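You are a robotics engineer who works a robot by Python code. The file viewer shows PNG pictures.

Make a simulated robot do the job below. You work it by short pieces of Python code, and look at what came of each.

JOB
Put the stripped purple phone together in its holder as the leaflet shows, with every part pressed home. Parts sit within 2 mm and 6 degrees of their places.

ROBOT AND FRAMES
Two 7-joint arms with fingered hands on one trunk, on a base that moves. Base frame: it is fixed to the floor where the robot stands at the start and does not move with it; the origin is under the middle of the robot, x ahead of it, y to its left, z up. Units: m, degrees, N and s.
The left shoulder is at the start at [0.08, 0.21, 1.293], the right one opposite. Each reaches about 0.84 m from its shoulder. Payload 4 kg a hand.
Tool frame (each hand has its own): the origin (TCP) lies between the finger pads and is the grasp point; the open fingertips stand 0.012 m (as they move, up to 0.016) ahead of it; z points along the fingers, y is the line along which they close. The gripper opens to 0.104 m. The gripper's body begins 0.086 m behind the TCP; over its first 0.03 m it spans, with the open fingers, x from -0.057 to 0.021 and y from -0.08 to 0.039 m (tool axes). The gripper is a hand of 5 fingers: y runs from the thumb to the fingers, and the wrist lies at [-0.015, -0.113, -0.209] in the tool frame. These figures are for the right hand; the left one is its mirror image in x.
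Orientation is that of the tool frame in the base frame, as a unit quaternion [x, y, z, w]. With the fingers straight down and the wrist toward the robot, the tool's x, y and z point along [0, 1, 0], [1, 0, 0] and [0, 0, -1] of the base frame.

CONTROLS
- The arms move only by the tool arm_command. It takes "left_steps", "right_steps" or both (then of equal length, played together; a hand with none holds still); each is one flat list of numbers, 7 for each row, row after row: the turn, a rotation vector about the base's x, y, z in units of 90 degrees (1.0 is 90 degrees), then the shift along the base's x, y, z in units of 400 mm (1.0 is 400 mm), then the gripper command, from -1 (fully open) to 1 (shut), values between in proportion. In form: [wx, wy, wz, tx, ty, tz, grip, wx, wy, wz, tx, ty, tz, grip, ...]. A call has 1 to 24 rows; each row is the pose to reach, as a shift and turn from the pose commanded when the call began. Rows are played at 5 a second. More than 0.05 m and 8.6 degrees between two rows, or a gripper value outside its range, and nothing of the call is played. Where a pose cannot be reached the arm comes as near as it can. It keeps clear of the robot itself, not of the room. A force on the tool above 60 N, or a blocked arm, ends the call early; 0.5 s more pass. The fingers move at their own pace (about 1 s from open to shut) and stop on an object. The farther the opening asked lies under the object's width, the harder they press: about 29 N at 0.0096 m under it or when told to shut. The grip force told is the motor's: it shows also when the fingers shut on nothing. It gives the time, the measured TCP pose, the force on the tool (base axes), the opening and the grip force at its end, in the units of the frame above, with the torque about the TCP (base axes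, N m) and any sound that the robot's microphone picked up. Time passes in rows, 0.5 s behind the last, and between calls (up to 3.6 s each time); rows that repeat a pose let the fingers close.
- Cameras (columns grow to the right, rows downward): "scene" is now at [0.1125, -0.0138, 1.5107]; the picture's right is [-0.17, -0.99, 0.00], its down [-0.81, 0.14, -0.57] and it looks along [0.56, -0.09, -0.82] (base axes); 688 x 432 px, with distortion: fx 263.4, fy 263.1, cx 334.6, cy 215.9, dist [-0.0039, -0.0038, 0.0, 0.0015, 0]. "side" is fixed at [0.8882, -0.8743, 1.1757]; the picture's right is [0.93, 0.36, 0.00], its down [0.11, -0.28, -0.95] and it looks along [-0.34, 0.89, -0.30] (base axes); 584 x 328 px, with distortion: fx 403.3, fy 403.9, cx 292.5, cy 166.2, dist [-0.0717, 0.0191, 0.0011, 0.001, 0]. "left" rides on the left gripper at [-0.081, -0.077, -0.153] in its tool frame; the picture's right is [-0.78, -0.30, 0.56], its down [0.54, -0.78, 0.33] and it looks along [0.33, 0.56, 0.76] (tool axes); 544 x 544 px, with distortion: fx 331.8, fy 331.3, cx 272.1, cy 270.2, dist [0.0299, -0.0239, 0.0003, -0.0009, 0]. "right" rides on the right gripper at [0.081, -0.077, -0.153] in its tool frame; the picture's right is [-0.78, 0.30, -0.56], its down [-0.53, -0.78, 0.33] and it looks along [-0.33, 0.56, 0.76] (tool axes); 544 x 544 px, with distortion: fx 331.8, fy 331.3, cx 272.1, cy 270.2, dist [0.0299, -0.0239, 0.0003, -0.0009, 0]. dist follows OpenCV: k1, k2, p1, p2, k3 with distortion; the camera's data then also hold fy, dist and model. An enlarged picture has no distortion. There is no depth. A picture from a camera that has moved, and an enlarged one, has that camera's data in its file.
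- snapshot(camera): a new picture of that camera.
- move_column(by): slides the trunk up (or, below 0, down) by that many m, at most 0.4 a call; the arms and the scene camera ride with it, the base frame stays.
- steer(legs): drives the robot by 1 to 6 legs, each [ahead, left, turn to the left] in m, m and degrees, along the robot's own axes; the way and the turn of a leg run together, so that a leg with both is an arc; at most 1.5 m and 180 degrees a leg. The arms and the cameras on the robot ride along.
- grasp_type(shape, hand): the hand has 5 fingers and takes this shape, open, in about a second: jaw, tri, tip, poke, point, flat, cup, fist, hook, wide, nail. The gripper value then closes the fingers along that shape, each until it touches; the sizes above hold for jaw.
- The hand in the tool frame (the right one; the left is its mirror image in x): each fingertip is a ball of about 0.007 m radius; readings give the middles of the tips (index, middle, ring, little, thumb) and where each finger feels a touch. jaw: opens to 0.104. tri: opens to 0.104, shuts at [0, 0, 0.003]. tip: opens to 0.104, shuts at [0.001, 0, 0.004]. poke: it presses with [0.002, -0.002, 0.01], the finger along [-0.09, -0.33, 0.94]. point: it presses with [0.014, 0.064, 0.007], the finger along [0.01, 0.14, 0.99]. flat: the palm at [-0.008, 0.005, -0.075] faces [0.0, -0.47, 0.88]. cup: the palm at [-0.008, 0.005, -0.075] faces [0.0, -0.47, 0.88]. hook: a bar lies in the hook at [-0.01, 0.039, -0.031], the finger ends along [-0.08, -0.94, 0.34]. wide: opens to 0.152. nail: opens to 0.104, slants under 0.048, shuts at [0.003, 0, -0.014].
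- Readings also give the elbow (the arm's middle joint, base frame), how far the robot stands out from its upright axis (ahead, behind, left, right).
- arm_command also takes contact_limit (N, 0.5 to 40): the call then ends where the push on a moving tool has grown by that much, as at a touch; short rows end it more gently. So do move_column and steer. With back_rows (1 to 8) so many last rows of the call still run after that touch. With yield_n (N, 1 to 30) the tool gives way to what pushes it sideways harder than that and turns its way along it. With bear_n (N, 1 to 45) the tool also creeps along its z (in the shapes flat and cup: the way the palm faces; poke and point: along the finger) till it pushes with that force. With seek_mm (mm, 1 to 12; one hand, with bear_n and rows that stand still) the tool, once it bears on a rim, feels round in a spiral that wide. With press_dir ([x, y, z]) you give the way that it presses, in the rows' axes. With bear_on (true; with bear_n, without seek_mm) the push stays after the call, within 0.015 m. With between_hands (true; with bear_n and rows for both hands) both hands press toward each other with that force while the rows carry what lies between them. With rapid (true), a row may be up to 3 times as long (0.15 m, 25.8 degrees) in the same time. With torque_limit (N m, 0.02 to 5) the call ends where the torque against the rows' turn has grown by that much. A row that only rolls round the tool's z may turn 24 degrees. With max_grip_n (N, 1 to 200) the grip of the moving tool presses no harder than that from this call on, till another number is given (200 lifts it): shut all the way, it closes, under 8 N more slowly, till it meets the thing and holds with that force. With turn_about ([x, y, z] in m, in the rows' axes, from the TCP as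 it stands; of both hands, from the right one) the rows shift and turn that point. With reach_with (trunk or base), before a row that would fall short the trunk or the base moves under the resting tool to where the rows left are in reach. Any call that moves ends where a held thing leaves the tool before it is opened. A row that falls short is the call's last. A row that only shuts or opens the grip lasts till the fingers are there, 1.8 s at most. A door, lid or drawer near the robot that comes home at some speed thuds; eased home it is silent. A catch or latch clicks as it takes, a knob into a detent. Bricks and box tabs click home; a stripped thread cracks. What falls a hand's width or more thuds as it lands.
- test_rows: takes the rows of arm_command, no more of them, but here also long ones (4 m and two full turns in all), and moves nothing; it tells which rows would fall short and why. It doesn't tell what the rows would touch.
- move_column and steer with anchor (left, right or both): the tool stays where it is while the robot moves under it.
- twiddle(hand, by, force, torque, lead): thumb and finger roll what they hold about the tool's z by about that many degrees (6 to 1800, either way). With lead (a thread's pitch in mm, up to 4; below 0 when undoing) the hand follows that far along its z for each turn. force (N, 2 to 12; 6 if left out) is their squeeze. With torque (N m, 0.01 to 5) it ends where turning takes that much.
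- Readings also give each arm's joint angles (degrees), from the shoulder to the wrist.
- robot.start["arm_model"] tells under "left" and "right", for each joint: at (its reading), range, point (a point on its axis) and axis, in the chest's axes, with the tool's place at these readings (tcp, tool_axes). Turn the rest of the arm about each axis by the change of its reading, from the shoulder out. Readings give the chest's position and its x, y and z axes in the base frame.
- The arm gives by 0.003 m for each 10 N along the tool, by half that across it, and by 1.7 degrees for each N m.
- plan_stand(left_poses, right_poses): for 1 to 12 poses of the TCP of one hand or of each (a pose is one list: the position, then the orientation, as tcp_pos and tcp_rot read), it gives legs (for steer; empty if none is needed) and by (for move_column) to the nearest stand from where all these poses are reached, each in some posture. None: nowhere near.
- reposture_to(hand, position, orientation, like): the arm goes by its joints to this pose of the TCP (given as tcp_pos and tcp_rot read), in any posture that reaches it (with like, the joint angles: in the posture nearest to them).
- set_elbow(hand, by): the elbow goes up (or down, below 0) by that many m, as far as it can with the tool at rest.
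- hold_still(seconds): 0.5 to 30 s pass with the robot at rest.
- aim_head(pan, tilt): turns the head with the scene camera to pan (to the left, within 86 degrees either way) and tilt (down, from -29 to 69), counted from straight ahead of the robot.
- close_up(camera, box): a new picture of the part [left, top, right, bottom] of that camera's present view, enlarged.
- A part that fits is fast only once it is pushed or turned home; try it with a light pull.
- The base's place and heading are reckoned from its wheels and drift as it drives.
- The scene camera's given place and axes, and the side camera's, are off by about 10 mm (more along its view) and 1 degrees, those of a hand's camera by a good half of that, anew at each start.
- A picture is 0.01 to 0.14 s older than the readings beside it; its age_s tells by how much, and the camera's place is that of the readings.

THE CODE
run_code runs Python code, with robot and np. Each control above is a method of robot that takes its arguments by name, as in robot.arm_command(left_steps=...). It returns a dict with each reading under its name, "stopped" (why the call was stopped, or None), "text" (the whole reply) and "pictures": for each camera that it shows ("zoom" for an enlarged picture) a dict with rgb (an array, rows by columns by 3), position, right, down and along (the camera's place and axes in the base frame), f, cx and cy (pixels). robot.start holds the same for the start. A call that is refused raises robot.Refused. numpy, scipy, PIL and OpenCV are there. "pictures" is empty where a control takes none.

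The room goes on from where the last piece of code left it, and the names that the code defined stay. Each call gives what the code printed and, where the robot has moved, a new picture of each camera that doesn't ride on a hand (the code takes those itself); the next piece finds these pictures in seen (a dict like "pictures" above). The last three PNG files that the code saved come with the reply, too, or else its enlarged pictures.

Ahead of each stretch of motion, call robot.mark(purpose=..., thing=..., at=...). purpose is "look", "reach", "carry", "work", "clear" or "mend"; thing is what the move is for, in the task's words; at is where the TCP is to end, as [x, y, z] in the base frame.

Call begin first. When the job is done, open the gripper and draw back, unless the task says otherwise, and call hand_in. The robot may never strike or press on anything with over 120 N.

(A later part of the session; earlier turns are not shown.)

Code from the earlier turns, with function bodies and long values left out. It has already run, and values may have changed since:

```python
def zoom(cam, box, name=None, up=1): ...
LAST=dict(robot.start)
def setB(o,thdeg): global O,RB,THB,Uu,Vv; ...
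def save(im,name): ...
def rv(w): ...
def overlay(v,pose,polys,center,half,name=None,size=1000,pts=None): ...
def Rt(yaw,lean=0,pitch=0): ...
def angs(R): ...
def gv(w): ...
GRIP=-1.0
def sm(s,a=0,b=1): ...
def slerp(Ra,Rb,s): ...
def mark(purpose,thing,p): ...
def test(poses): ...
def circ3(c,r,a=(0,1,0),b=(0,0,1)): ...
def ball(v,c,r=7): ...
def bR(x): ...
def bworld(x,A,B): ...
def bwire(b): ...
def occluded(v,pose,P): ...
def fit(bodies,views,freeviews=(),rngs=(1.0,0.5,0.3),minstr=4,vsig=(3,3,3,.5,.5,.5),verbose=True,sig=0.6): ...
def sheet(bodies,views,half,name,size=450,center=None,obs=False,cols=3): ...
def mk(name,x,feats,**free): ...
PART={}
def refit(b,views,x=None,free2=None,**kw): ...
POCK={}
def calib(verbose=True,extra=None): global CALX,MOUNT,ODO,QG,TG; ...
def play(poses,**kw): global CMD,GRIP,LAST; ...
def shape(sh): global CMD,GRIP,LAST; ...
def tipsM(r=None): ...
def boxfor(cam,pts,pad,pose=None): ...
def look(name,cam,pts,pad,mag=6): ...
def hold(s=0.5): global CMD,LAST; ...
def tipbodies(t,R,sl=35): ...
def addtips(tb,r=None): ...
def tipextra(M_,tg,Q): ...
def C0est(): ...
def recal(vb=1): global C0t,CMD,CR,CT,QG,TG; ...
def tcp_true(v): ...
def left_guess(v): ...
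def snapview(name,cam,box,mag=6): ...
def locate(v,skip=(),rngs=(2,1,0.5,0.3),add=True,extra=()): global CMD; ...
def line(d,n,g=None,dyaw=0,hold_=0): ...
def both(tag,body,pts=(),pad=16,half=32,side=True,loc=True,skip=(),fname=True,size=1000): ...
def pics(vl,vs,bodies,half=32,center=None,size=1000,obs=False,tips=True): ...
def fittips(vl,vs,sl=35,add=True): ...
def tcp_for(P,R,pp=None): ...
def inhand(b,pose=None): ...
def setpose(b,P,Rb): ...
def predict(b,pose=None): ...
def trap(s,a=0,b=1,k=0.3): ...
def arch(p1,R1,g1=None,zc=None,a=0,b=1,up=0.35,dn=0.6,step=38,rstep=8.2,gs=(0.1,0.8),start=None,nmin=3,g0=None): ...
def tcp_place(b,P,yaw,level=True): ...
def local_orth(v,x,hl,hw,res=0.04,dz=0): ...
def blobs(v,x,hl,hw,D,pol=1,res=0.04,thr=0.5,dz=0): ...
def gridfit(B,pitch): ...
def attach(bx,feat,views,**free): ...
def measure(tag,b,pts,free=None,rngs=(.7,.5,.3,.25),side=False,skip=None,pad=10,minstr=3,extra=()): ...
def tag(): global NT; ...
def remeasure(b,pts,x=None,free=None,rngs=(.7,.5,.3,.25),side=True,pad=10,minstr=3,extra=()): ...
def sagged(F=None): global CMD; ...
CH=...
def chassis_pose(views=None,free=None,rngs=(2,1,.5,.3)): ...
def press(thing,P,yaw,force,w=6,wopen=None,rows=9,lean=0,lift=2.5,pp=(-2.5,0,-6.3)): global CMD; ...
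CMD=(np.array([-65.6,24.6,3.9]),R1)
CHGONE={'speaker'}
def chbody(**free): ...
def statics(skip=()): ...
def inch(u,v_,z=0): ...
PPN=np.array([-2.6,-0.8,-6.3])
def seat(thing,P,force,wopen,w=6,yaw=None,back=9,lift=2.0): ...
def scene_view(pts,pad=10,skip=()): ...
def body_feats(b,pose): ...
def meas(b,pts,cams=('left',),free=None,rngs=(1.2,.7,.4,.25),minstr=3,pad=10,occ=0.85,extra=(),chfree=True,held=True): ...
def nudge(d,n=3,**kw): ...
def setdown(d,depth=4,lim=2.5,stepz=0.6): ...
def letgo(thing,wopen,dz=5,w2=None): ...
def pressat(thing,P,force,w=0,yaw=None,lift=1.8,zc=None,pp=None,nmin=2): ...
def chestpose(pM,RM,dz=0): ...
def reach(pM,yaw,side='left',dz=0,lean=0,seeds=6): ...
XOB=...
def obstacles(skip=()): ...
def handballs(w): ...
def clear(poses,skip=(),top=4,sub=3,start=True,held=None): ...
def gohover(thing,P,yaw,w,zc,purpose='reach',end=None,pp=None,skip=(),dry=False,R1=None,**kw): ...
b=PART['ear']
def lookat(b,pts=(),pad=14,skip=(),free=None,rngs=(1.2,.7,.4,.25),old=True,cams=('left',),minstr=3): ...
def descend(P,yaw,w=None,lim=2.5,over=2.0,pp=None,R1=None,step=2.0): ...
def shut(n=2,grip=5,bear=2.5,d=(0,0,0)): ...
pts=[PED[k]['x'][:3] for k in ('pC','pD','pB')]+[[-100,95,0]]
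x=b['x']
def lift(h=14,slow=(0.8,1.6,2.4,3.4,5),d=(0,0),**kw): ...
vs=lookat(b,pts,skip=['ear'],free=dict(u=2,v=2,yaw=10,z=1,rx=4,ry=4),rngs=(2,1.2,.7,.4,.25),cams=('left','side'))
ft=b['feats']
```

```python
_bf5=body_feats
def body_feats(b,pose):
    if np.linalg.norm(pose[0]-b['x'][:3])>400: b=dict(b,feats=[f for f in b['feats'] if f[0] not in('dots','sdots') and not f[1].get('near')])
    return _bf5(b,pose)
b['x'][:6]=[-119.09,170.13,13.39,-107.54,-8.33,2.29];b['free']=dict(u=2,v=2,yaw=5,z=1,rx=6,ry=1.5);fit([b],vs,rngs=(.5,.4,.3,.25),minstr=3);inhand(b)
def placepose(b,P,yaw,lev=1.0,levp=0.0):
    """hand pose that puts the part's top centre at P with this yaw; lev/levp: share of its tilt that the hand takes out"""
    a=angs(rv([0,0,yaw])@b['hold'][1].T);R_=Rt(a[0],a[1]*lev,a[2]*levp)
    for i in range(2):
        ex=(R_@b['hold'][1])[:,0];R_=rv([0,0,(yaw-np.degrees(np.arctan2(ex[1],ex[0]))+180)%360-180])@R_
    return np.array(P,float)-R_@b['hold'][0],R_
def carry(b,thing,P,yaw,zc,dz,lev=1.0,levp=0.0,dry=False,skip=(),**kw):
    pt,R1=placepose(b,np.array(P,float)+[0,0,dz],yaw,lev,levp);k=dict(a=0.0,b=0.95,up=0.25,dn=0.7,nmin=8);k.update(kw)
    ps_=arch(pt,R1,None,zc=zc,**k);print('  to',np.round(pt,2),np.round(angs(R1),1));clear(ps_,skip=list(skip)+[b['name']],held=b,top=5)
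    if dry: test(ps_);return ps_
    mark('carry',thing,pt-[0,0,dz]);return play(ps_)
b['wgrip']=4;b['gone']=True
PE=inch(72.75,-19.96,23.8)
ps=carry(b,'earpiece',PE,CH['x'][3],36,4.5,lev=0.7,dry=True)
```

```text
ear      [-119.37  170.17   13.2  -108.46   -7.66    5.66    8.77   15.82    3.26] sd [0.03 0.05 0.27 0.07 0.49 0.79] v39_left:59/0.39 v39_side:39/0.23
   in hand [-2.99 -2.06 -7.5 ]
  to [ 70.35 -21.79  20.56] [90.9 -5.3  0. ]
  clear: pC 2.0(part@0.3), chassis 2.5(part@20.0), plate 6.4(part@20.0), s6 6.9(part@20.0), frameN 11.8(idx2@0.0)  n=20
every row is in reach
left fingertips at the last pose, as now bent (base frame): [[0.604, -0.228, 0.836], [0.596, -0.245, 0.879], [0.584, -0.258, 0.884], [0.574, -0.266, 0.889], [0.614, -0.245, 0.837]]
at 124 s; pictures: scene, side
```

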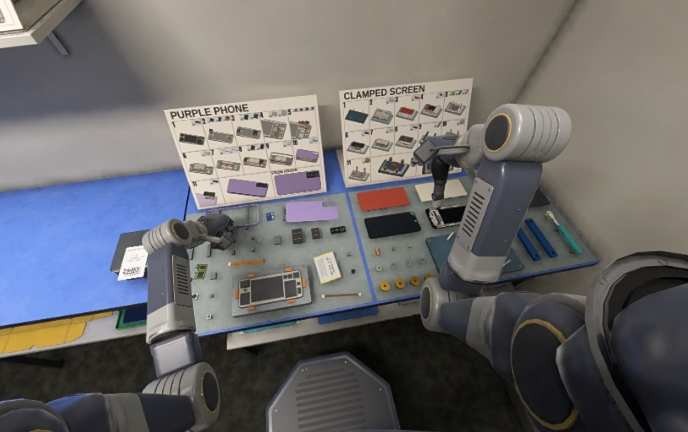

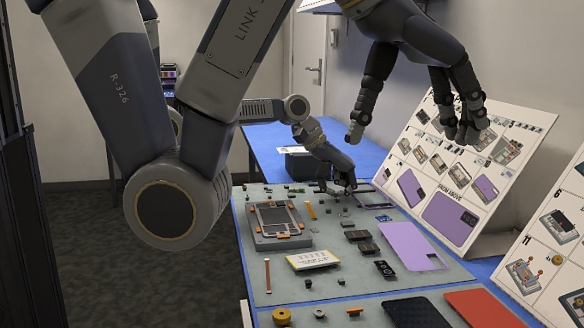

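```python
carry(b,'earpiece',PE,CH['x'][3],38,5.5,lev=0.7,a=0.03)
print(LAST['left_joint angles'])
pts=[inch(u_,v_,22) for u_ in(30,88) for v_ in(-45,36)]
vs=meas(b,pts,cams=('left','scene','side'),free=dict(u=1,v=1,z=.5,yaw=2,rx=3,ry=1.5))
def pock(k,z=None):
    o=POCK[k];return o
print(POCK)
sheet([b,CH],vs,22,'a.png',size=700,center=b['x'][:3])
```

```text
to [ 70.35 -21.79  21.56] [90.9 -5.3  0. ]
  clear: pC 2.1(part@0.0), chassis 3.5(part@21.0), s6 7.3(part@21.0), plate 7.4(part@21.0), frameN 11.8(idx2@0.0)  n=21
t=128.2 stop: None | tcp [ 69.94 -21.49  23.28] ang [90.91 -5.    0.46] F [-0.2  0.5  0.5] w 3.1 gf 5.5 idx [ -4.2   8.3 -13.3] th [ -2.2 -12.  -14.9]
   > left_touch: [[-0.0011, 0.0018, -0.0068], -, -, -, [0.0006, -0.0066, -0.0062]]
   > left joints allow a turn about the tool's z of: [180.0, -90.0]
    err [-0.41  0.3   1.72] [-0.36  0.45  0.09]
[-69.8, 19.0, 24.2, 74.1, -38.1, -115.1, 132.4]
view v41_scene [-0.39 -0.51  0.46 -0.08  0.05 -0.05] sd [0.43 0.44 0.33 0.04 0.03 0.02] inl 880/925 med 0.14
view v40_left [ 0.56  2.52 -0.06 -0.27  0.01  0.08] sd [0.1  0.07 0.09 0.02 0.04 0.02] inl 553/682 med 0.26
   true tcp [ 70.28 -21.04  23.14] [91.05 -4.73  0.41]  read-true [-0.34 -0.45  0.14] [-0.14 -0.27  0.05]
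   chassis [-0.37  0.2  21.8   0.22]
ear      [ 72.86 -18.22  30.91  -2.49  -4.03   8.53   8.77  15.82   3.26] sd [0.05 0.04 0.11 0.27 0.5  0.74] v40_left:84/0.30 v40_side:9/0.24 v41_scene:6/0.59
   in hand [-3.42 -2.54 -7.59]
{'speaker': {'name': 'k_speaker', 'x': [-64.99324067483566, 22.519303249468624, 21.8, 0.0, 0.0, 0.0, 24.61764828226988, 19.65396723292966, 0.0], 'feats': [('top', {'pol': -1, 'mar': 1, 'step': 0.8})], 'free': {}}, 'motor': {'name': 'k_motor', 'x': [-64.98218037716092, 6.008139390056776, 21.8, 0.0, 0.0, 0.0, 10.512236801106601, 10.55152789116698, 0.0], 'feats': [('disc', {'pol': -1})], 'free': {}}, 'sub': {'name': 'k_sub', 'x': [-65.00032268766002, -16.502975765738064, 21.8, 0.0, 0.0, 0.0, 24.625667350711346, 31.664982106425615, 0.0], 'feats': [('top', {'pol': -1, 'mar': 1, 'step': 0.8})], 'free': {}}, 'battery': {'name': 'k_battery', 'x': [-8.503443844739307, 0.02079344658638557, 21.8, 0.0, 0.0, 0.0, 82.61151137748762, 58.67515642669287, 0.0], 'feats': [('top', {'pol': -1, 'mar': 1, 'step': 1.5})], 'free': {}}, 'cam3': {'name': 'k_cam3', 'x': [40.47503171698786, 23.043411903954322, 21.8, 0.0, 0.0, 0.0, 10.615541877040853, 10.645935865520865, 0.0], 'feats': [('top', {'pol': -1, 'mar': 1, 'step': 0.8})], 'free': {}}, 'cam2': {'name': 'k_cam2', 'x': [52.9860817869618, 23.051186664496065, 21.8, 0.0, 0.0, 0.0, 12.619641619138834, 12.668890496093173, 0.0], 'feats': [('top', {'pol': -1, 'mar': 1, 'step': 0.8})], 'free': {}}, 'cam1': {'name': 'k_cam1', 'x': [69.4450165165458, 23.067087314371445, 21.8, 0.0, 0.0, 0.0, 16.574225389011993, 16.641426372426196, 0.0], 'feats': [('top', {'pol': -1, 'mar': 1, 'step': 0.8})], 'free': {}}, 'main': {'name': 'k_main', 'x': [50.95470307026785, -10.944961784531811, 21.8, 0.0, 0.0, 0.0, 30.58075712494139, 44.62648758669843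, 0.0], 'feats': [('top', {'pol': -1, 'mar': 1, 'step': 0.8})], 'free': {}}, 'front': {'name': 'k_front', 'x': [72.7555540524119, -0.9540783562162181, 21.8, 0.0, 0.0, 0.0, 9.569109613626543, 9.605248319417267, 0.0], 'feats': [('top', {'pol': -1, 'mar': 1, 'step': 0.8})], 'free': {}}, 'ear': {'name': 'k_ear', 'x': [72.75112752618399, -19.959355914093173, 21.8, 0.0, 0.0, 0.0, 9.557068025589546, 16.581042026351227, 0.0], 'feats': [('top', {'pol': -1, 'mar': 1, 'step': 0.8})], 'free': {}}, 'rim': {'name': 'k_rim', 'x': [-4.938499998478447e-10, 3.8671294973347115e-10, 21.8, 0.0, 0.0, 0.0, 160.6299290752837, 72.6570748986368, 0.0], 'feats': [('top', {'pol': 1, 'mar': 9, 'step': 1.5})], 'free': {}}}
at 128 s; pictures: scene, side
```

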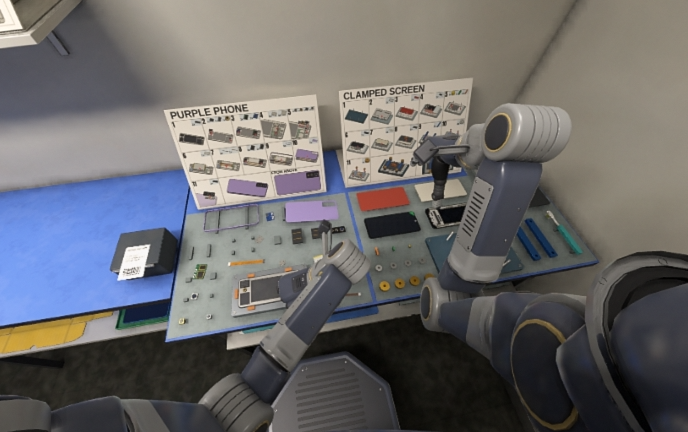

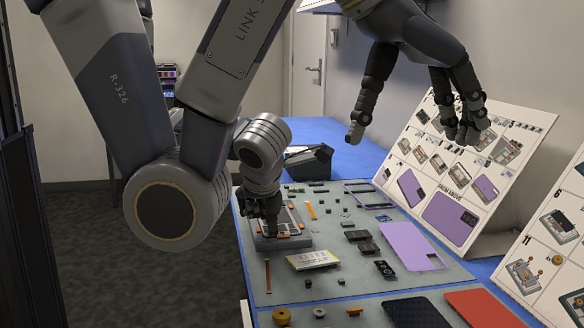

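```python
def pk(k,z=21.8):
    o=POCK[k];x=o['x'];return dict(o,x=list(inch(x[0],x[1],z))+[CH['x'][3],0,0,x[6],x[7],0],free={})
sheet([b,pk('ear')],vs,18,'a.png',size=520,center=b['x'][:3]);pics(vs[0],None,[b,pk('ear')],half=18,obs=True)
```

```text
at 128 s; pictures: a.png, b.png
```

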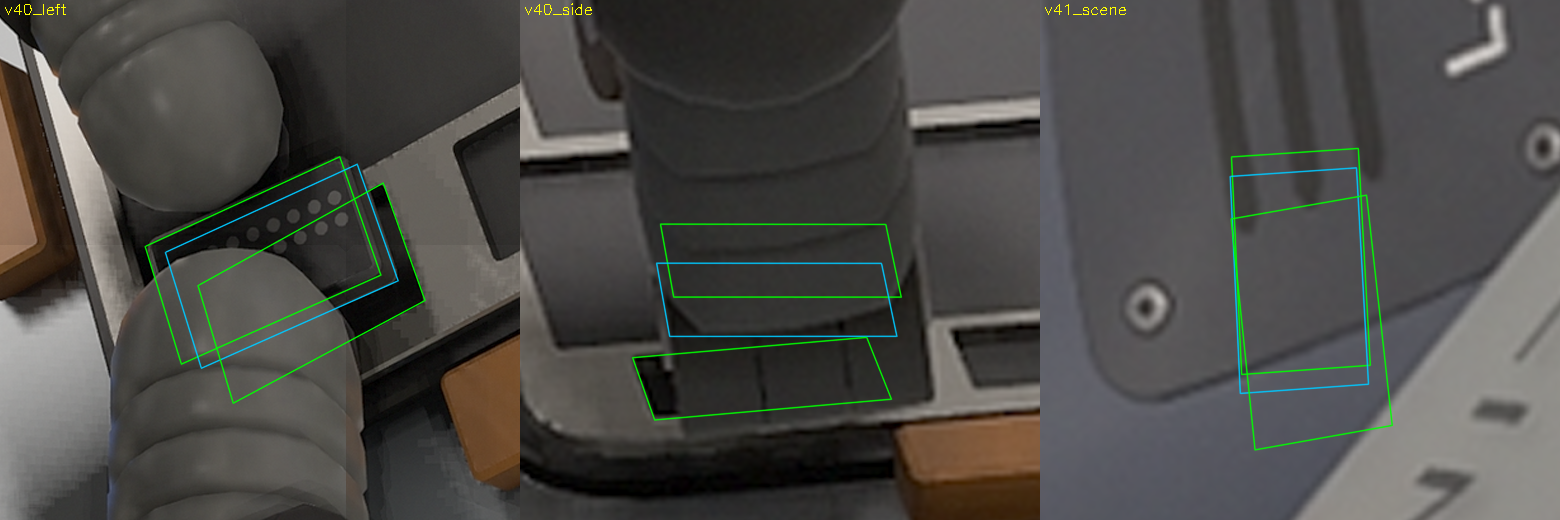

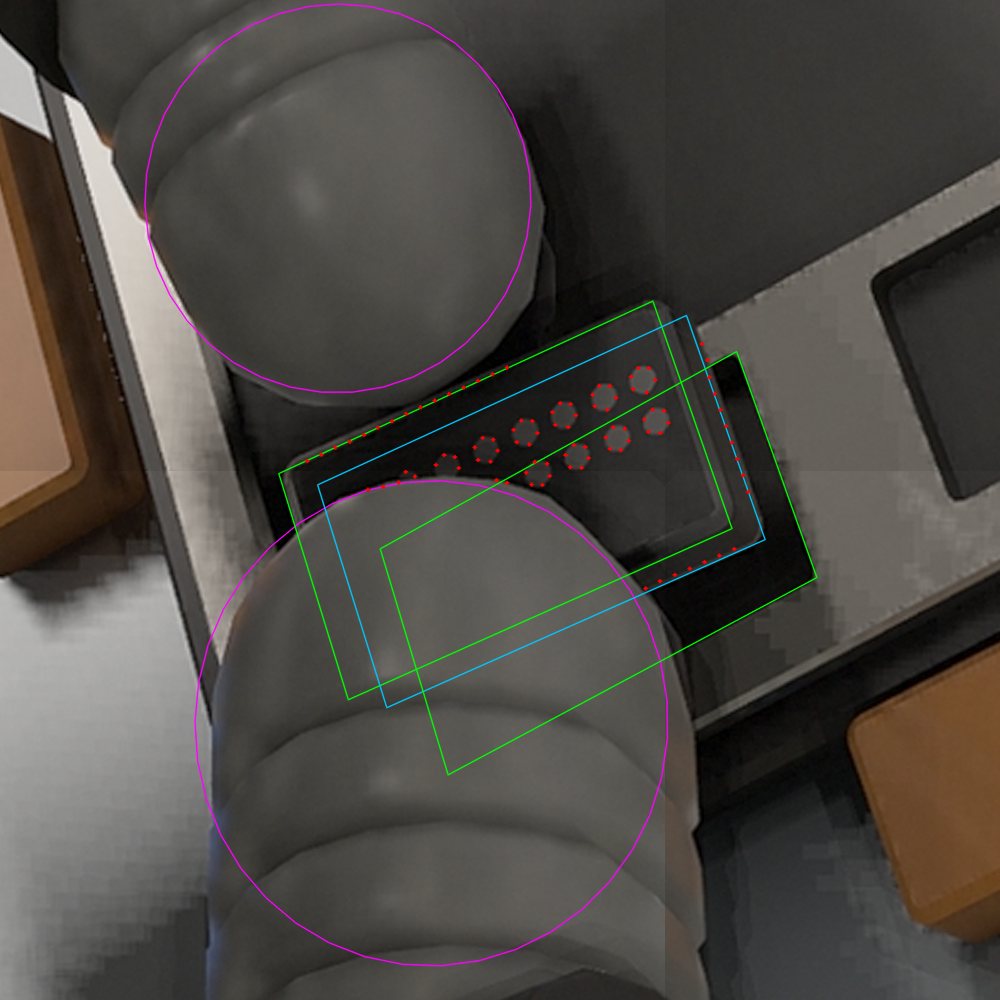

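```python
b['x'][:6]=[72.9,-18.3,30.7,-0.5,-3,3];b['free']=dict(u=1,v=1,z=.2,yaw=2,rx=3,ry=.5);fit([b],vs[:1],rngs=(.5,.4,.3,.25),minstr=3);inhand(b)
def botc(b):
    x=np.array(b['x']);return bworld(x,np.zeros(3),np.array([0,0,-1.]))
def lowest(b):
    x=np.array(b['x']);return bworld(x,np.zeros(3),np.array([[a,c,-1.] for a in(-.5,.5) for c in(-.5,.5)]))[:,2]
def off(b,k):
    t=np.array(pk(k)['x']) if isinstance(k,str) else np.array(k);d=t[:2]-botc(b)[:2];dy=(t[3]-b['x'][3]+180)%360-180
    print('   need',np.round(d,2),'dyaw %.2f'%dy,'bottom z',np.round(lowest(b),2));return d,dy
def move(d,dyaw=0,b=None,n=3,**kw):
    """small move, turning about the held part"""
    p0,R_=CMD;d=np.array(d,float);c=p0 if b is None else np.array(b['x'][:3]);ps_=[]
    for i in range(1,n+1):
        e=min(1,i/max(1,n-1));Q=rv([0,0,dyaw*e]);ps_.append((c+Q@(p0-c)+np.r_[d[:2]*e,d[2]*i/n],Q@R_,GRIP))
    print('  cmd',np.round(d,2),round(dyaw,2));return play(ps_,**kw)
d,dy=off(b,'ear')
move(np.r_[d*0.8,-(lowest(b).min()-21.8-1.3)],dy*0.8,b,contact_limit=2.5)
vs=meas(b,pts,free=dict(u=1,v=1,z=.2,yaw=2,rx=2,ry=.5),rngs=(.5,.4,.3,.25));off(b,'ear');pics(vs[0],None,[b,pk('ear')],half=18,obs=True)
```

```text
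ear      [ 72.8  -18.25  30.94  -2.74  -4.76   3.68   8.77  15.82   3.26] sd [0.1  0.08 0.19 0.28 0.55 0.46] v40_left:79/0.34
   in hand [-3.39 -2.49 -7.62]
   need [-0.12 -0.96] dyaw 2.96 bottom z [28.63 27.32 28.07 26.76]
  cmd [-0.1  -0.77 -3.66] 2.37
t=129.2 stop: None | tcp [ 69.75 -22.68  18.68] ang [93.45 -5.    0.35] F [ 0.5 -0.2 -0.7] w 3.1 gf 5.5 idx [ -4.2   8.3 -13.3] th [ -2.2 -12.  -14.9]
   > left_touch: [[-0.0003, 0.002, -0.0066], -, -, -, [0.0009, -0.0075, -0.0073]]
   > left joints allow a turn about the tool's z of: [190.0, -80.0]
    err [-0.58 -0.76 -0.74] [ 0.28 -0.03  0.03]
view v42_left [ 0.78  2.1   0.02 -0.29  0.11  0.04] sd [0.1  0.07 0.09 0.02 0.04 0.02] inl 587/684 med 0.27
   true tcp [ 70.97 -21.69  19.39] [93.38 -4.67  0.48]  read-true [-1.22 -0.99 -0.71] [ 0.07 -0.34 -0.13]
   chassis [-0.21  0.23 21.8   0.33]
ear      [ 73.47 -18.65  27.19   0.07  -5.66   4.28   8.77  15.82   3.26] sd [0.1  0.09 0.19 0.27 0.56 0.46] v42_left:79/0.27
   in hand [-3.36 -2.49 -7.63]
   need [-0.57 -0.34] dyaw 0.27 bottom z [25.06 23.5  24.41 22.85]
at 129 s; pictures: scene, side, b.png
```

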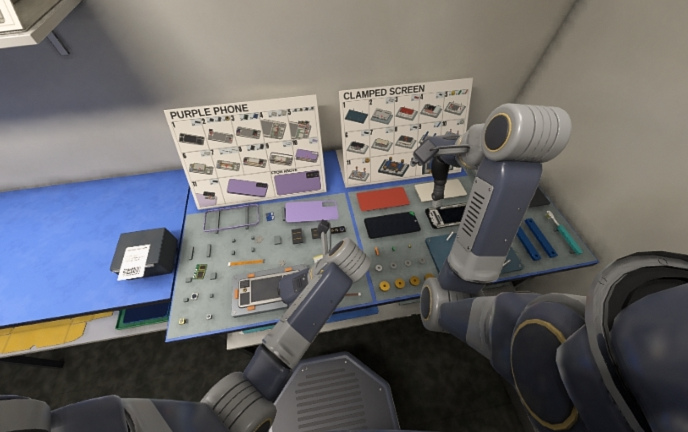

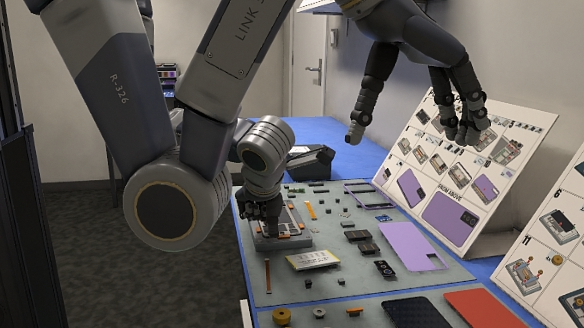

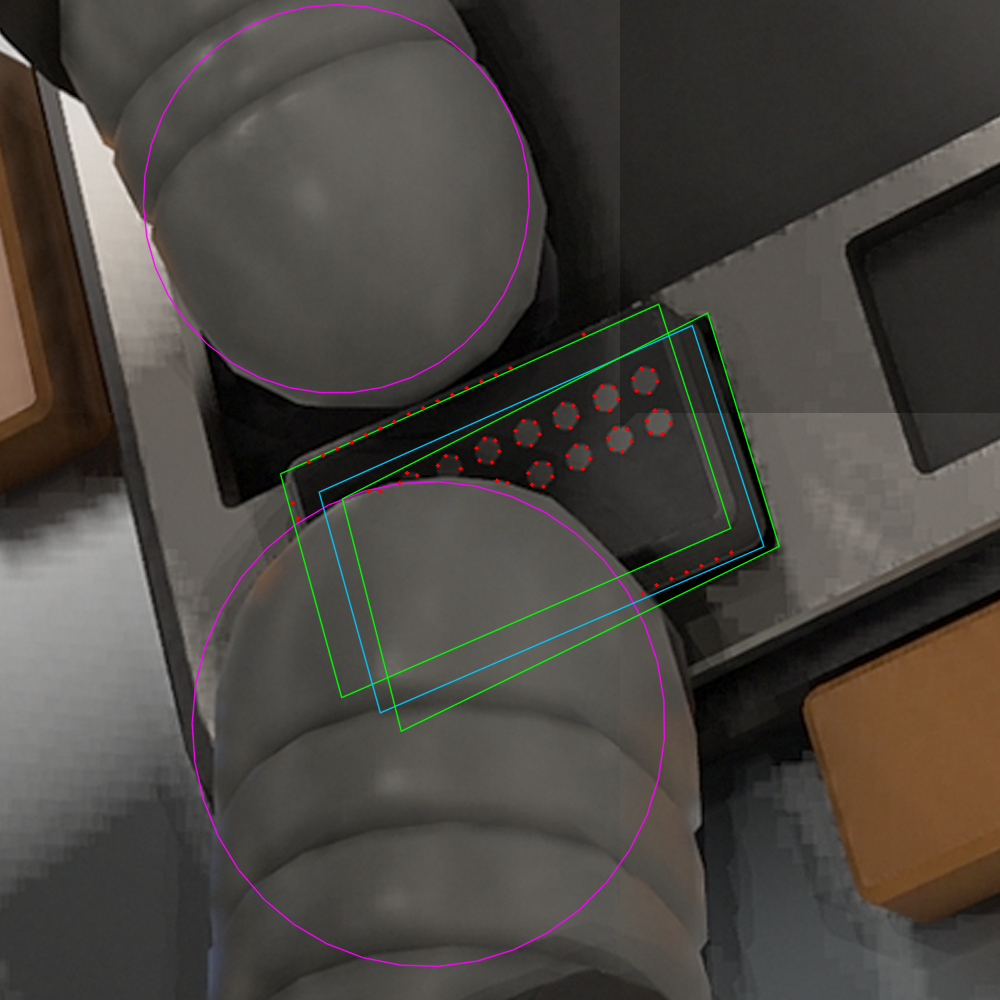

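```python
setdown([-0.45,-0.3],depth=5.5,lim=2.5)
vs=meas(b,pts,free=dict(u=1,v=1,z=.3,yaw=2,rx=4,ry=2),rngs=(.8,.5,.3,.25));off(b,'ear');pics(vs[0],None,[b,pk('ear')],half=18,obs=True)
```

```text
cmd [-0.45 -0.3   0.  ]
t=131.7 stop: stopped in row 10 (left hand): the force on the tool changed by as much as was asked; the commanded pose now lies on the row's line, as far along as the tool got | tcp [ 71.   -22.43  15.58] ang [93.34 -5.04  0.46] F [-0.9 -0.1  1.7] w 3.7 gf 4.9 idx [ -4.2   8.3 -13.3] th [ -2.  -11.1 -14.3]
   > left_touch: [[-0.0012, 0.0026, -0.0069], -, -, -, [0.001, -0.0063, -0.0082]]
   > left joints allow a turn about the tool's z of: [190.0, -80.0]
   > stopped in row 10 (left hand): the force on the tool changed by as much as was asked; the commanded pose now lies on the row's line, as far along as the tool got
    err [ 0.37 -0.58  1.85] [ 0.47  0.02 -0.16]
view v43_left [ 0.06  2.07 -0.6  -0.39  0.05  0.2 ] sd [0.1  0.08 0.09 0.03 0.04 0.02] inl 571/684 med 0.38
   true tcp [ 71.07 -22.42  15.52] [93.48 -4.59  0.52]  read-true [-0.07 -0.01  0.06] [-0.14 -0.45 -0.06]
   chassis [-0.04  0.16 21.8   0.32]
ear      [ 72.94 -20.18  23.35  -0.23  -0.5    1.41   8.77  15.82   3.26] sd [0.14 0.13 0.28 0.23 0.43 0.73] v43_left:83/0.21
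   in hand [-2.81 -1.75 -7.62]
   need [-0.04  0.82] dyaw 0.54 bottom z [20.27 20.13 20.06 19.92]
at 132 s; pictures: scene, side, b.png
```

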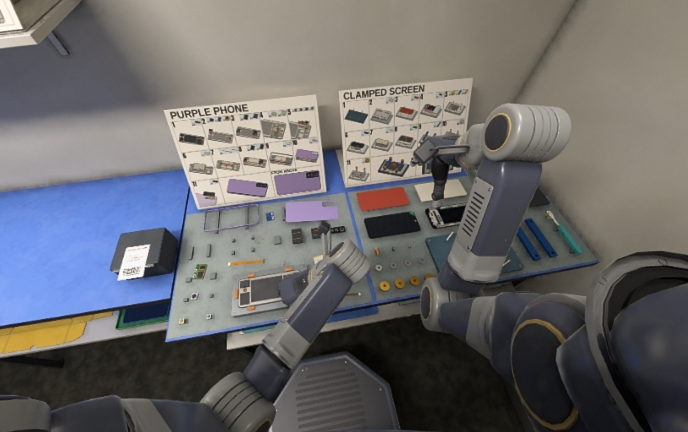

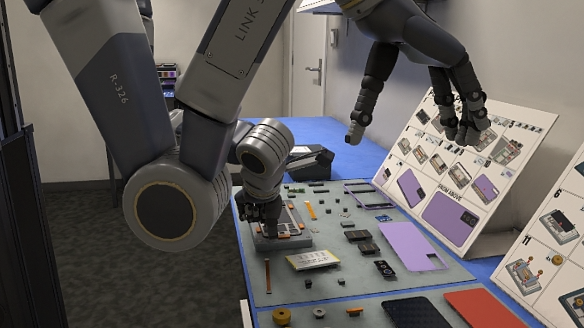

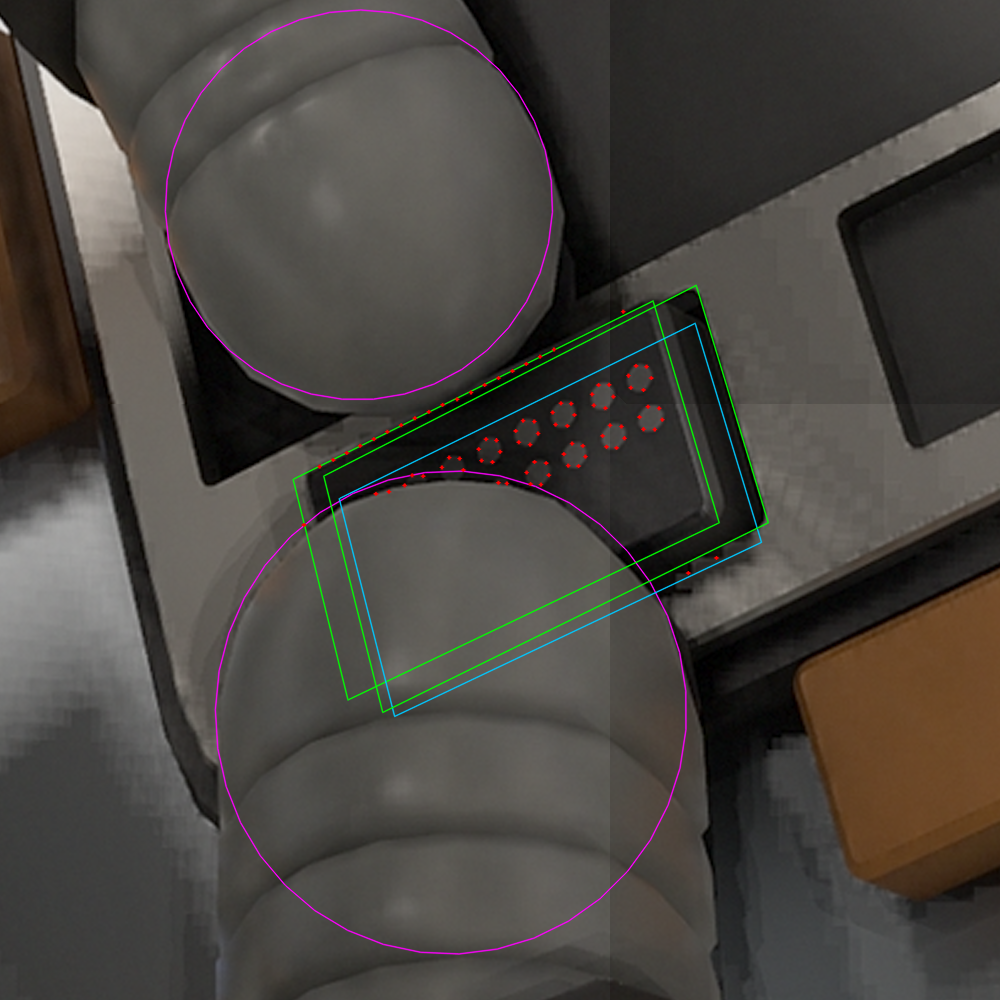

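```python
def seat2(thing,P,force,wopen,w=0,yaw=None,lift=1.8,R1=None,rise=None):
    """let go, rise over the top P, narrow the nails and press"""
    p0,R_=CMD;R1=Rt(angs(R_)[0] if yaw is None else yaw) if R1 is None else R1
    pp=np.array([-3.0,-2.3 if w<4 else -1.0,-6.3]);pt=tcp_for(np.array(P,float)+[0,0,lift],R1,pp);g1=gv(wopen);g2=gv(w);top=max(pt[2]+0.8,p0[2]+2) if rise is None else p0[2]+rise
    mark('work',thing,pt-[0,0,lift])
    ps_=[(p0,R_,g1),(p0+[0,0,0.5],R_,g1),(np.r_[p0[:2],(p0[2]+top)/2+0.3],R_,g1),(np.r_[(p0[:2]+pt[:2])/2,top],slerp(R_,R1,.5),g1),(np.r_[pt[:2],top],R1,g2),(pt,R1,g2)]
    play(ps_)
    p1=pt;ps_=[(p1-[0,0,1.6*i],R1,g2) for i in range(1,int((lift+2+force*0.55)/1.6)+2)]
    return pressdown(force,lift)
def pressdown(force,gap=1.8,step=1.6):
    p1,R1=CMD;ps_=[(p1-[0,0,step*i],R1,GRIP) for i in range(1,int((gap+2+force*0.55)/step)+2)]
    r=play(ps_,contact_limit=force);F=RB.T@np.array(r['left_wrist_force']);sagged([0,0,max(F[2],0)*1.3]);return r
seat2('earpiece',inch(72.75,-19.96,23.7),12,10,w=0)
b['x'][:6]=list(inch(72.75,-19.96,23.7))+[0.3,0,0]
vs=meas(b,pts,free=dict(u=.5,v=.5,z=.3,yaw=2,rx=2,ry=2),rngs=(.6,.4,.3,.25),held=False);sagged([0,0,max((RB.T@np.array(LAST['left_wrist_force']))[2],0)*1.3]);off(b,'ear');pics(vs[0],None,[b,pk('ear')],half=18,obs=True)
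```

```text
t=133.9 stop: None | tcp [ 71.8  -21.05  19.68] ang [93.32 -0.51 -0.44] F [-0.4  0.6  0.6] w 0.0 gf 4.7 idx [ -4.4   5.1 -13.4] th [ -2.   -7.1 -14.9]
   > left joints allow a turn about the tool's z of: [180.0, -80.0]
    err [1.09 1.48 0.48] [ 0.53 -0.41 -0.17]
t=136.0 stop: stopped in row 7 (left hand): the force on the tool changed by as much as was asked; the commanded pose now lies on the row's line, as far along as the tool got | tcp [ 69.61 -22.71  16.88] ang [93.43 -0.91 -0.33] F [-0.7  0.6  3.7] w 0.0 gf 4.5 idx [ -5.5   3.4 -13.8] th [ -2.   -7.1 -14.9]
   > left joints allow a turn about the tool's z of: [180.0, -80.0]
   > stopped in row 7 (left hand): the force on the tool changed by as much as was asked; the commanded pose now lies on the row's line, as far along as the tool got
    err [-2.19 -1.66  8.4 ] [0.39 0.13 0.11]
view v44_left [ 0.28  2.65  0.23 -0.38 -0.03  0.23] sd [0.1  0.08 0.09 0.03 0.04 0.02] inl 542/650 med 0.27
   true tcp [ 70.55 -21.84  17.19] [93.67 -0.6  -0.43]  read-true [-0.94 -0.86 -0.31] [-0.24 -0.31  0.1 ]
   chassis [ 0.11  0.23 21.8   0.32]
ear      [ 73.31 -19.55  23.67  -0.07   3.39   0.68   8.77  15.82   3.26] sd [0.15 0.14 0.28 0.78 0.72 1.28] v44_left:25/0.13
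   need [-0.3   0.04] dyaw 0.39 bottom z [20.   20.94 19.9  20.83]
at 136 s; pictures: scene, side, b.png
```

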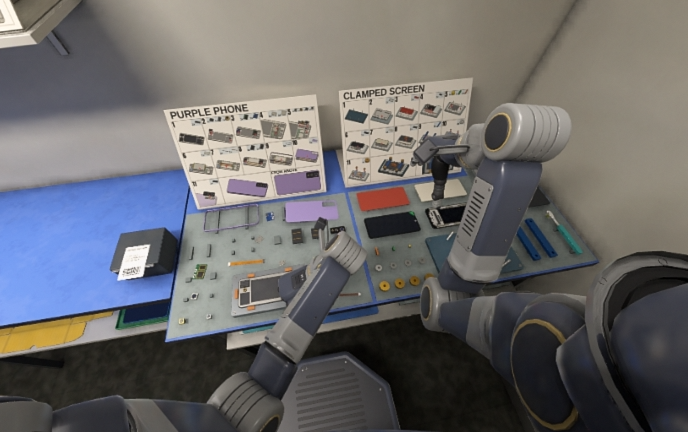

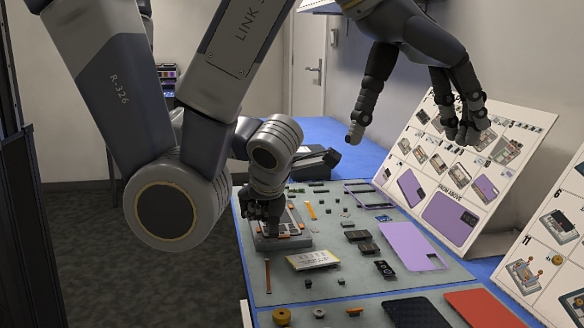

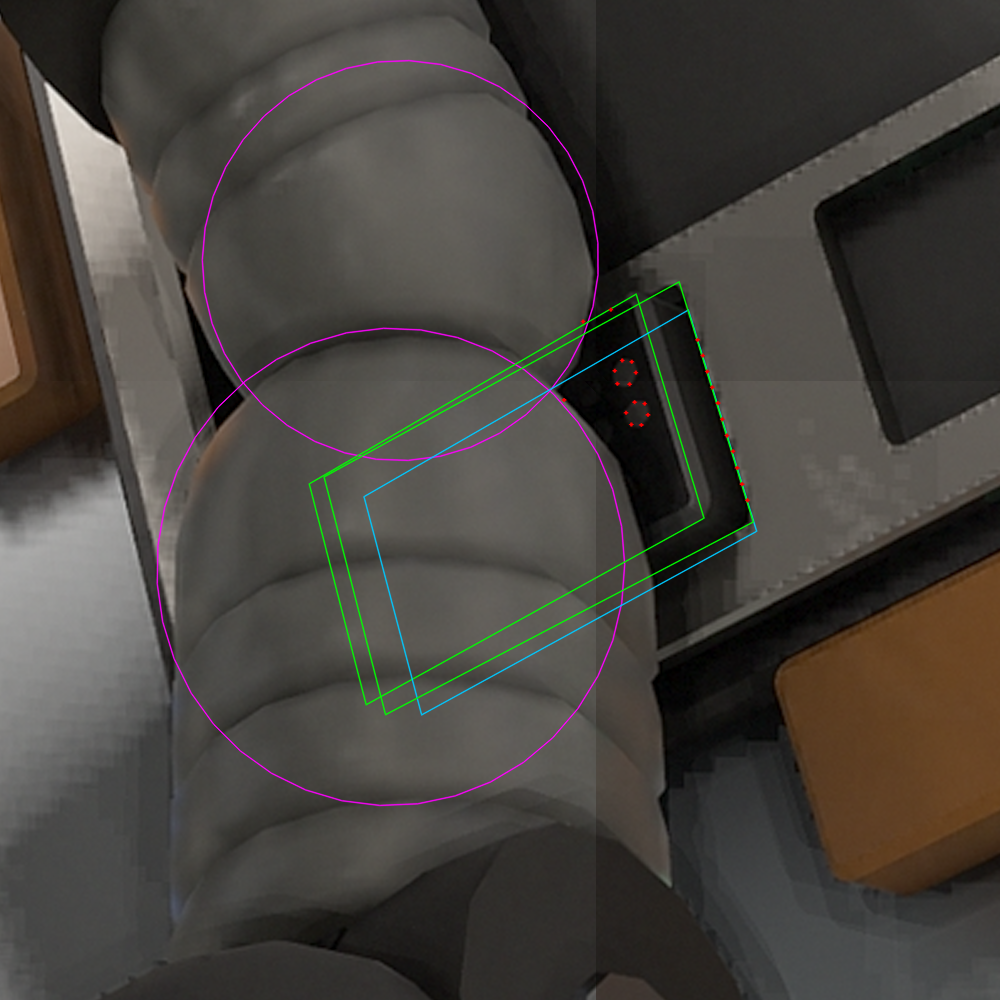

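```python
CHGONE.add('ear');XOB['earP']=(72.8,-19.7,0,8.8,15.8,0,23.7)
ims=[];
for k in ('sub','main'):
    bb=PART[k];c=bb['x'][:3];print(k,np.round(bb['x'],2),bb['feats'])
    vsd=look('now_'+k+'_side','side',[c],35);vsc=scene_view([c,np.array(c)+[50,-60,0],np.array(c)+[-40,-60,0]],35)
    bb['vs']=[vsd,vsc]
    ims.append(np.hstack([overlay(v,v['pose'],bwire(bb),c,28,None,780) for v in (vsd,vsc)]))
save(ims[0],'a.png');save(ims[1],'b.png')
zoom('scene',[230,108,290,146],'c.png',2)
```

```text
sub [  5.   240.81   1.32   6.34   0.     0.    23.95  30.87   1.28] [('sil', {'pol': 1, 'ch': [-0.7, -0.7, 1]})]
view v45_scene [-0.64 -0.52  0.56 -0.08  0.03 -0.08] sd [0.57 0.44 0.45 0.04 0.04 0.02] inl 584/586 med 0.09
main [-194.97   88.5     1.49  -10.53    0.      0.     30.01   43.86    1.45] [('sil', {'pol': 1, 'ch': [-1, 0.7, -0.7]})]
view v46_scene [-0.57 -0.79 -0.02 -0.04  0.04 -0.07] sd [0.33 0.34 0.39 0.03 0.03 0.01] inl 944/949 med 0.18
at 136 s; pictures: a.png, b.png, c.png
```

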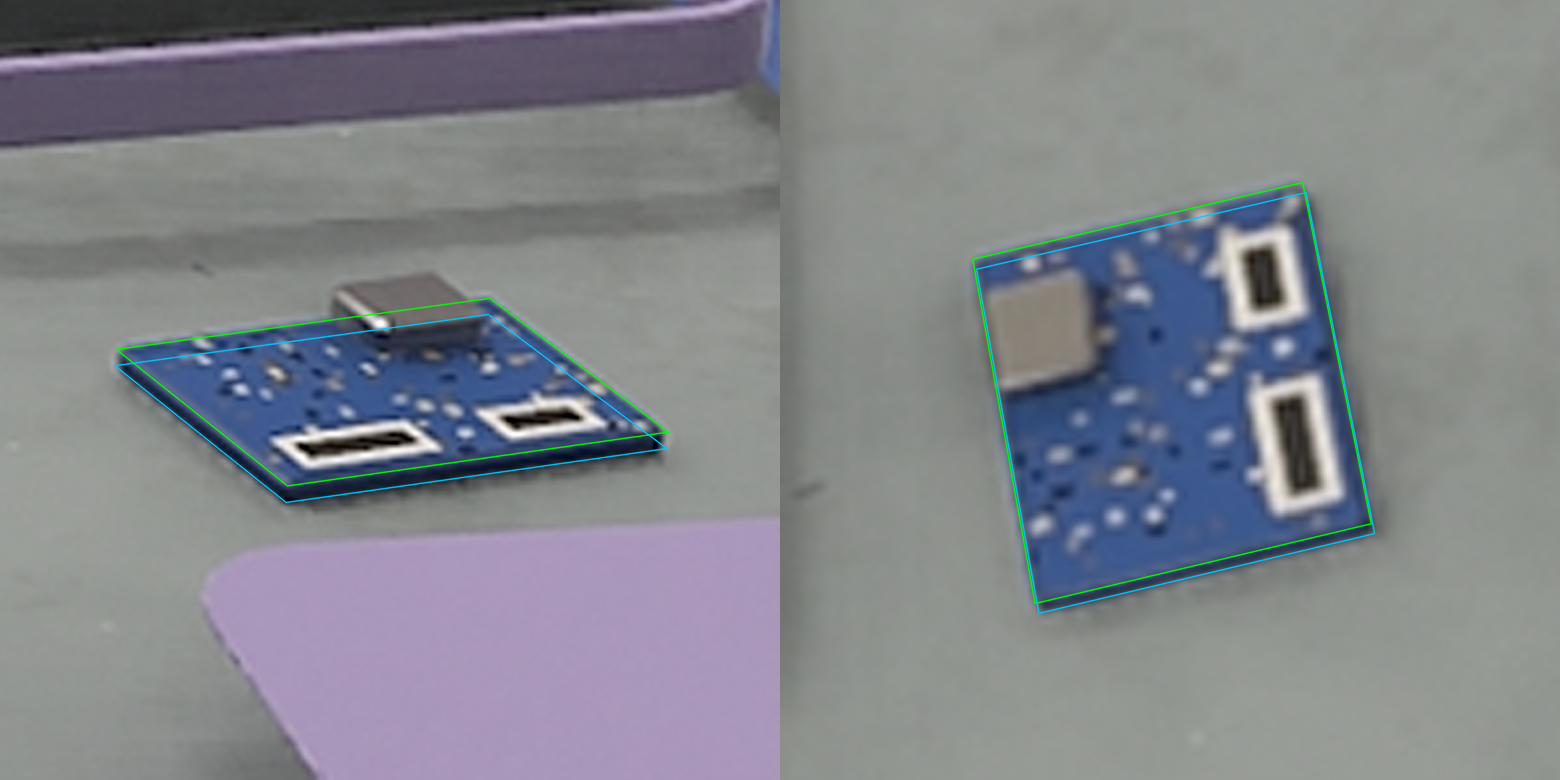

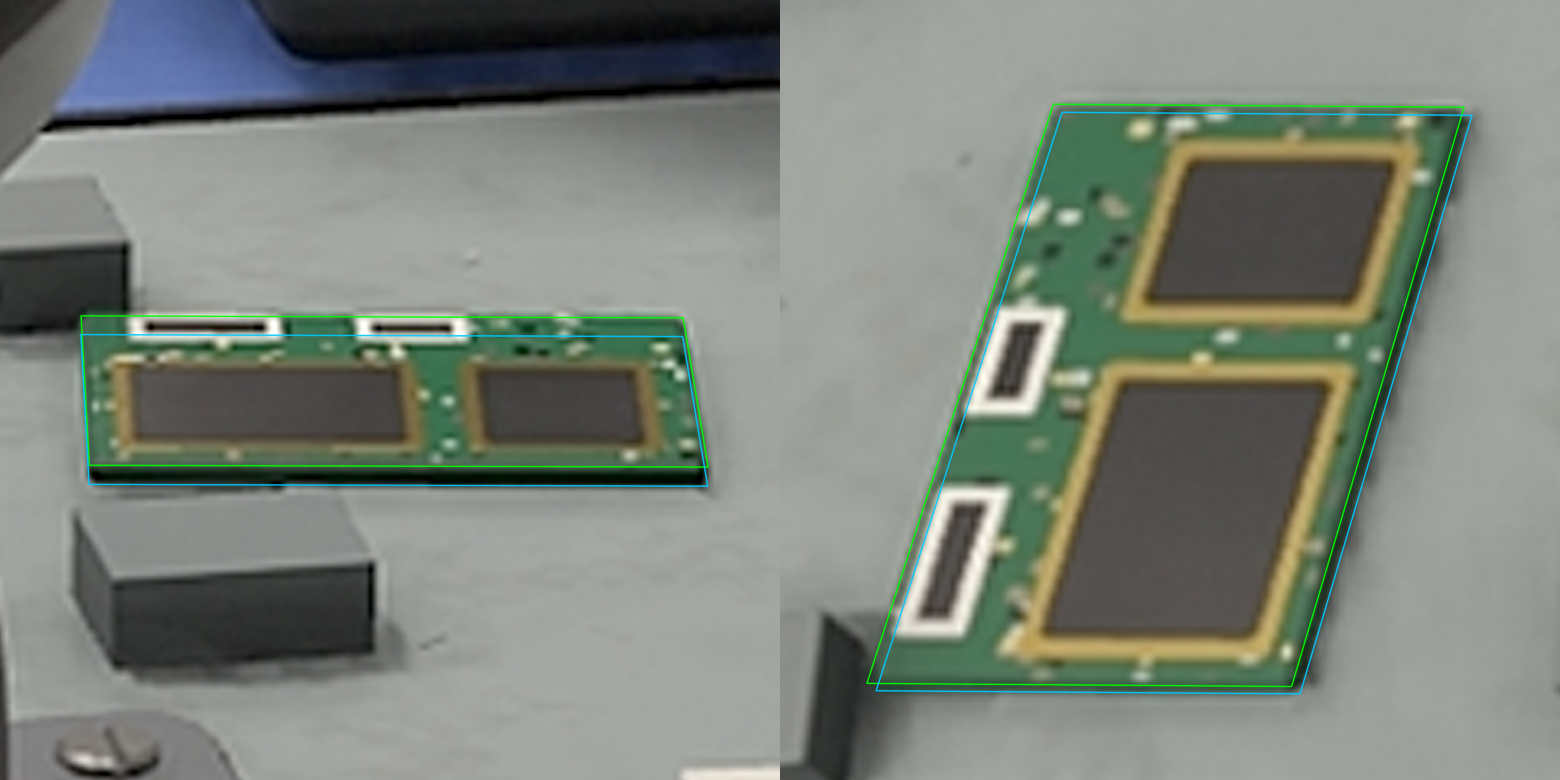

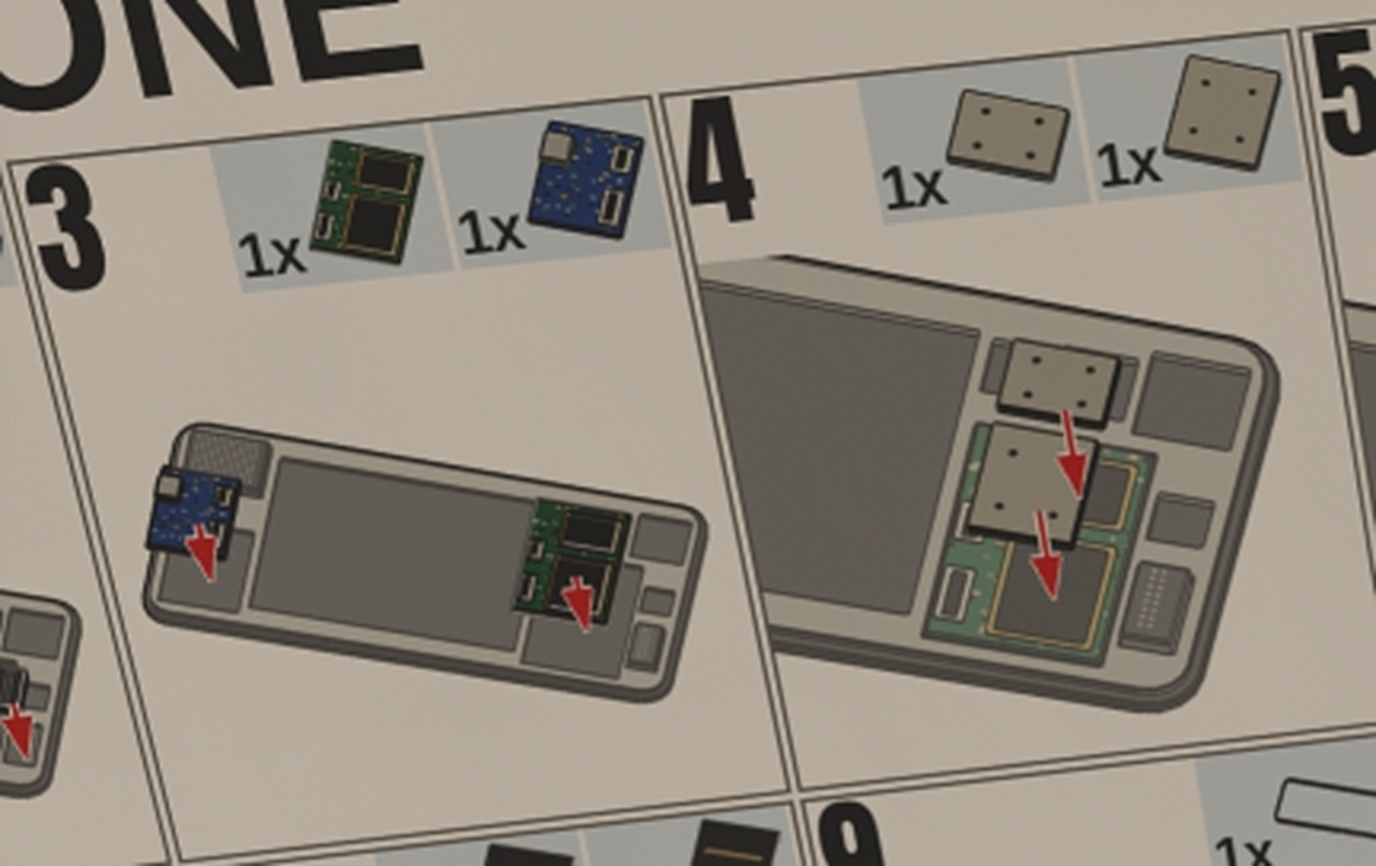

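```python
vsd=look('lf_side','side',[[-220,300,0],[200,300,0],[-220,450,250],[200,450,250]],10,mag=2)
vsc=look('lf_scene','scene',[[-220,300,0],[200,300,0],[-220,450,250],[200,450,250]],10,mag=3)
def lfl(v0,ang,H=290,u0=-224,u1=198):
    d=np.array([0,np.sin(np.radians(ang)),np.cos(np.radians(ang))])*H
    return [(np.array([[u0,v0,0],[u1,v0,0],[u1,v0,0]+d,[u0,v0,0]+d,[u0,v0,0]]),c) for c in [(0,255,0)]]
Ls=[(lfl(299,a)[0][0],c) for a,c in((25,(255,0,0)),(35,(0,255,0)),(45,(0,0,255)))]
overlay(vsd,vsd['pose'],Ls,[0,380,120],260,'a.png',900);overlay(vsc,vsc['pose'],Ls,[0,380,120],280,'b.png',900)
```

```text
at 136 s; pictures: a.png, b.png
```

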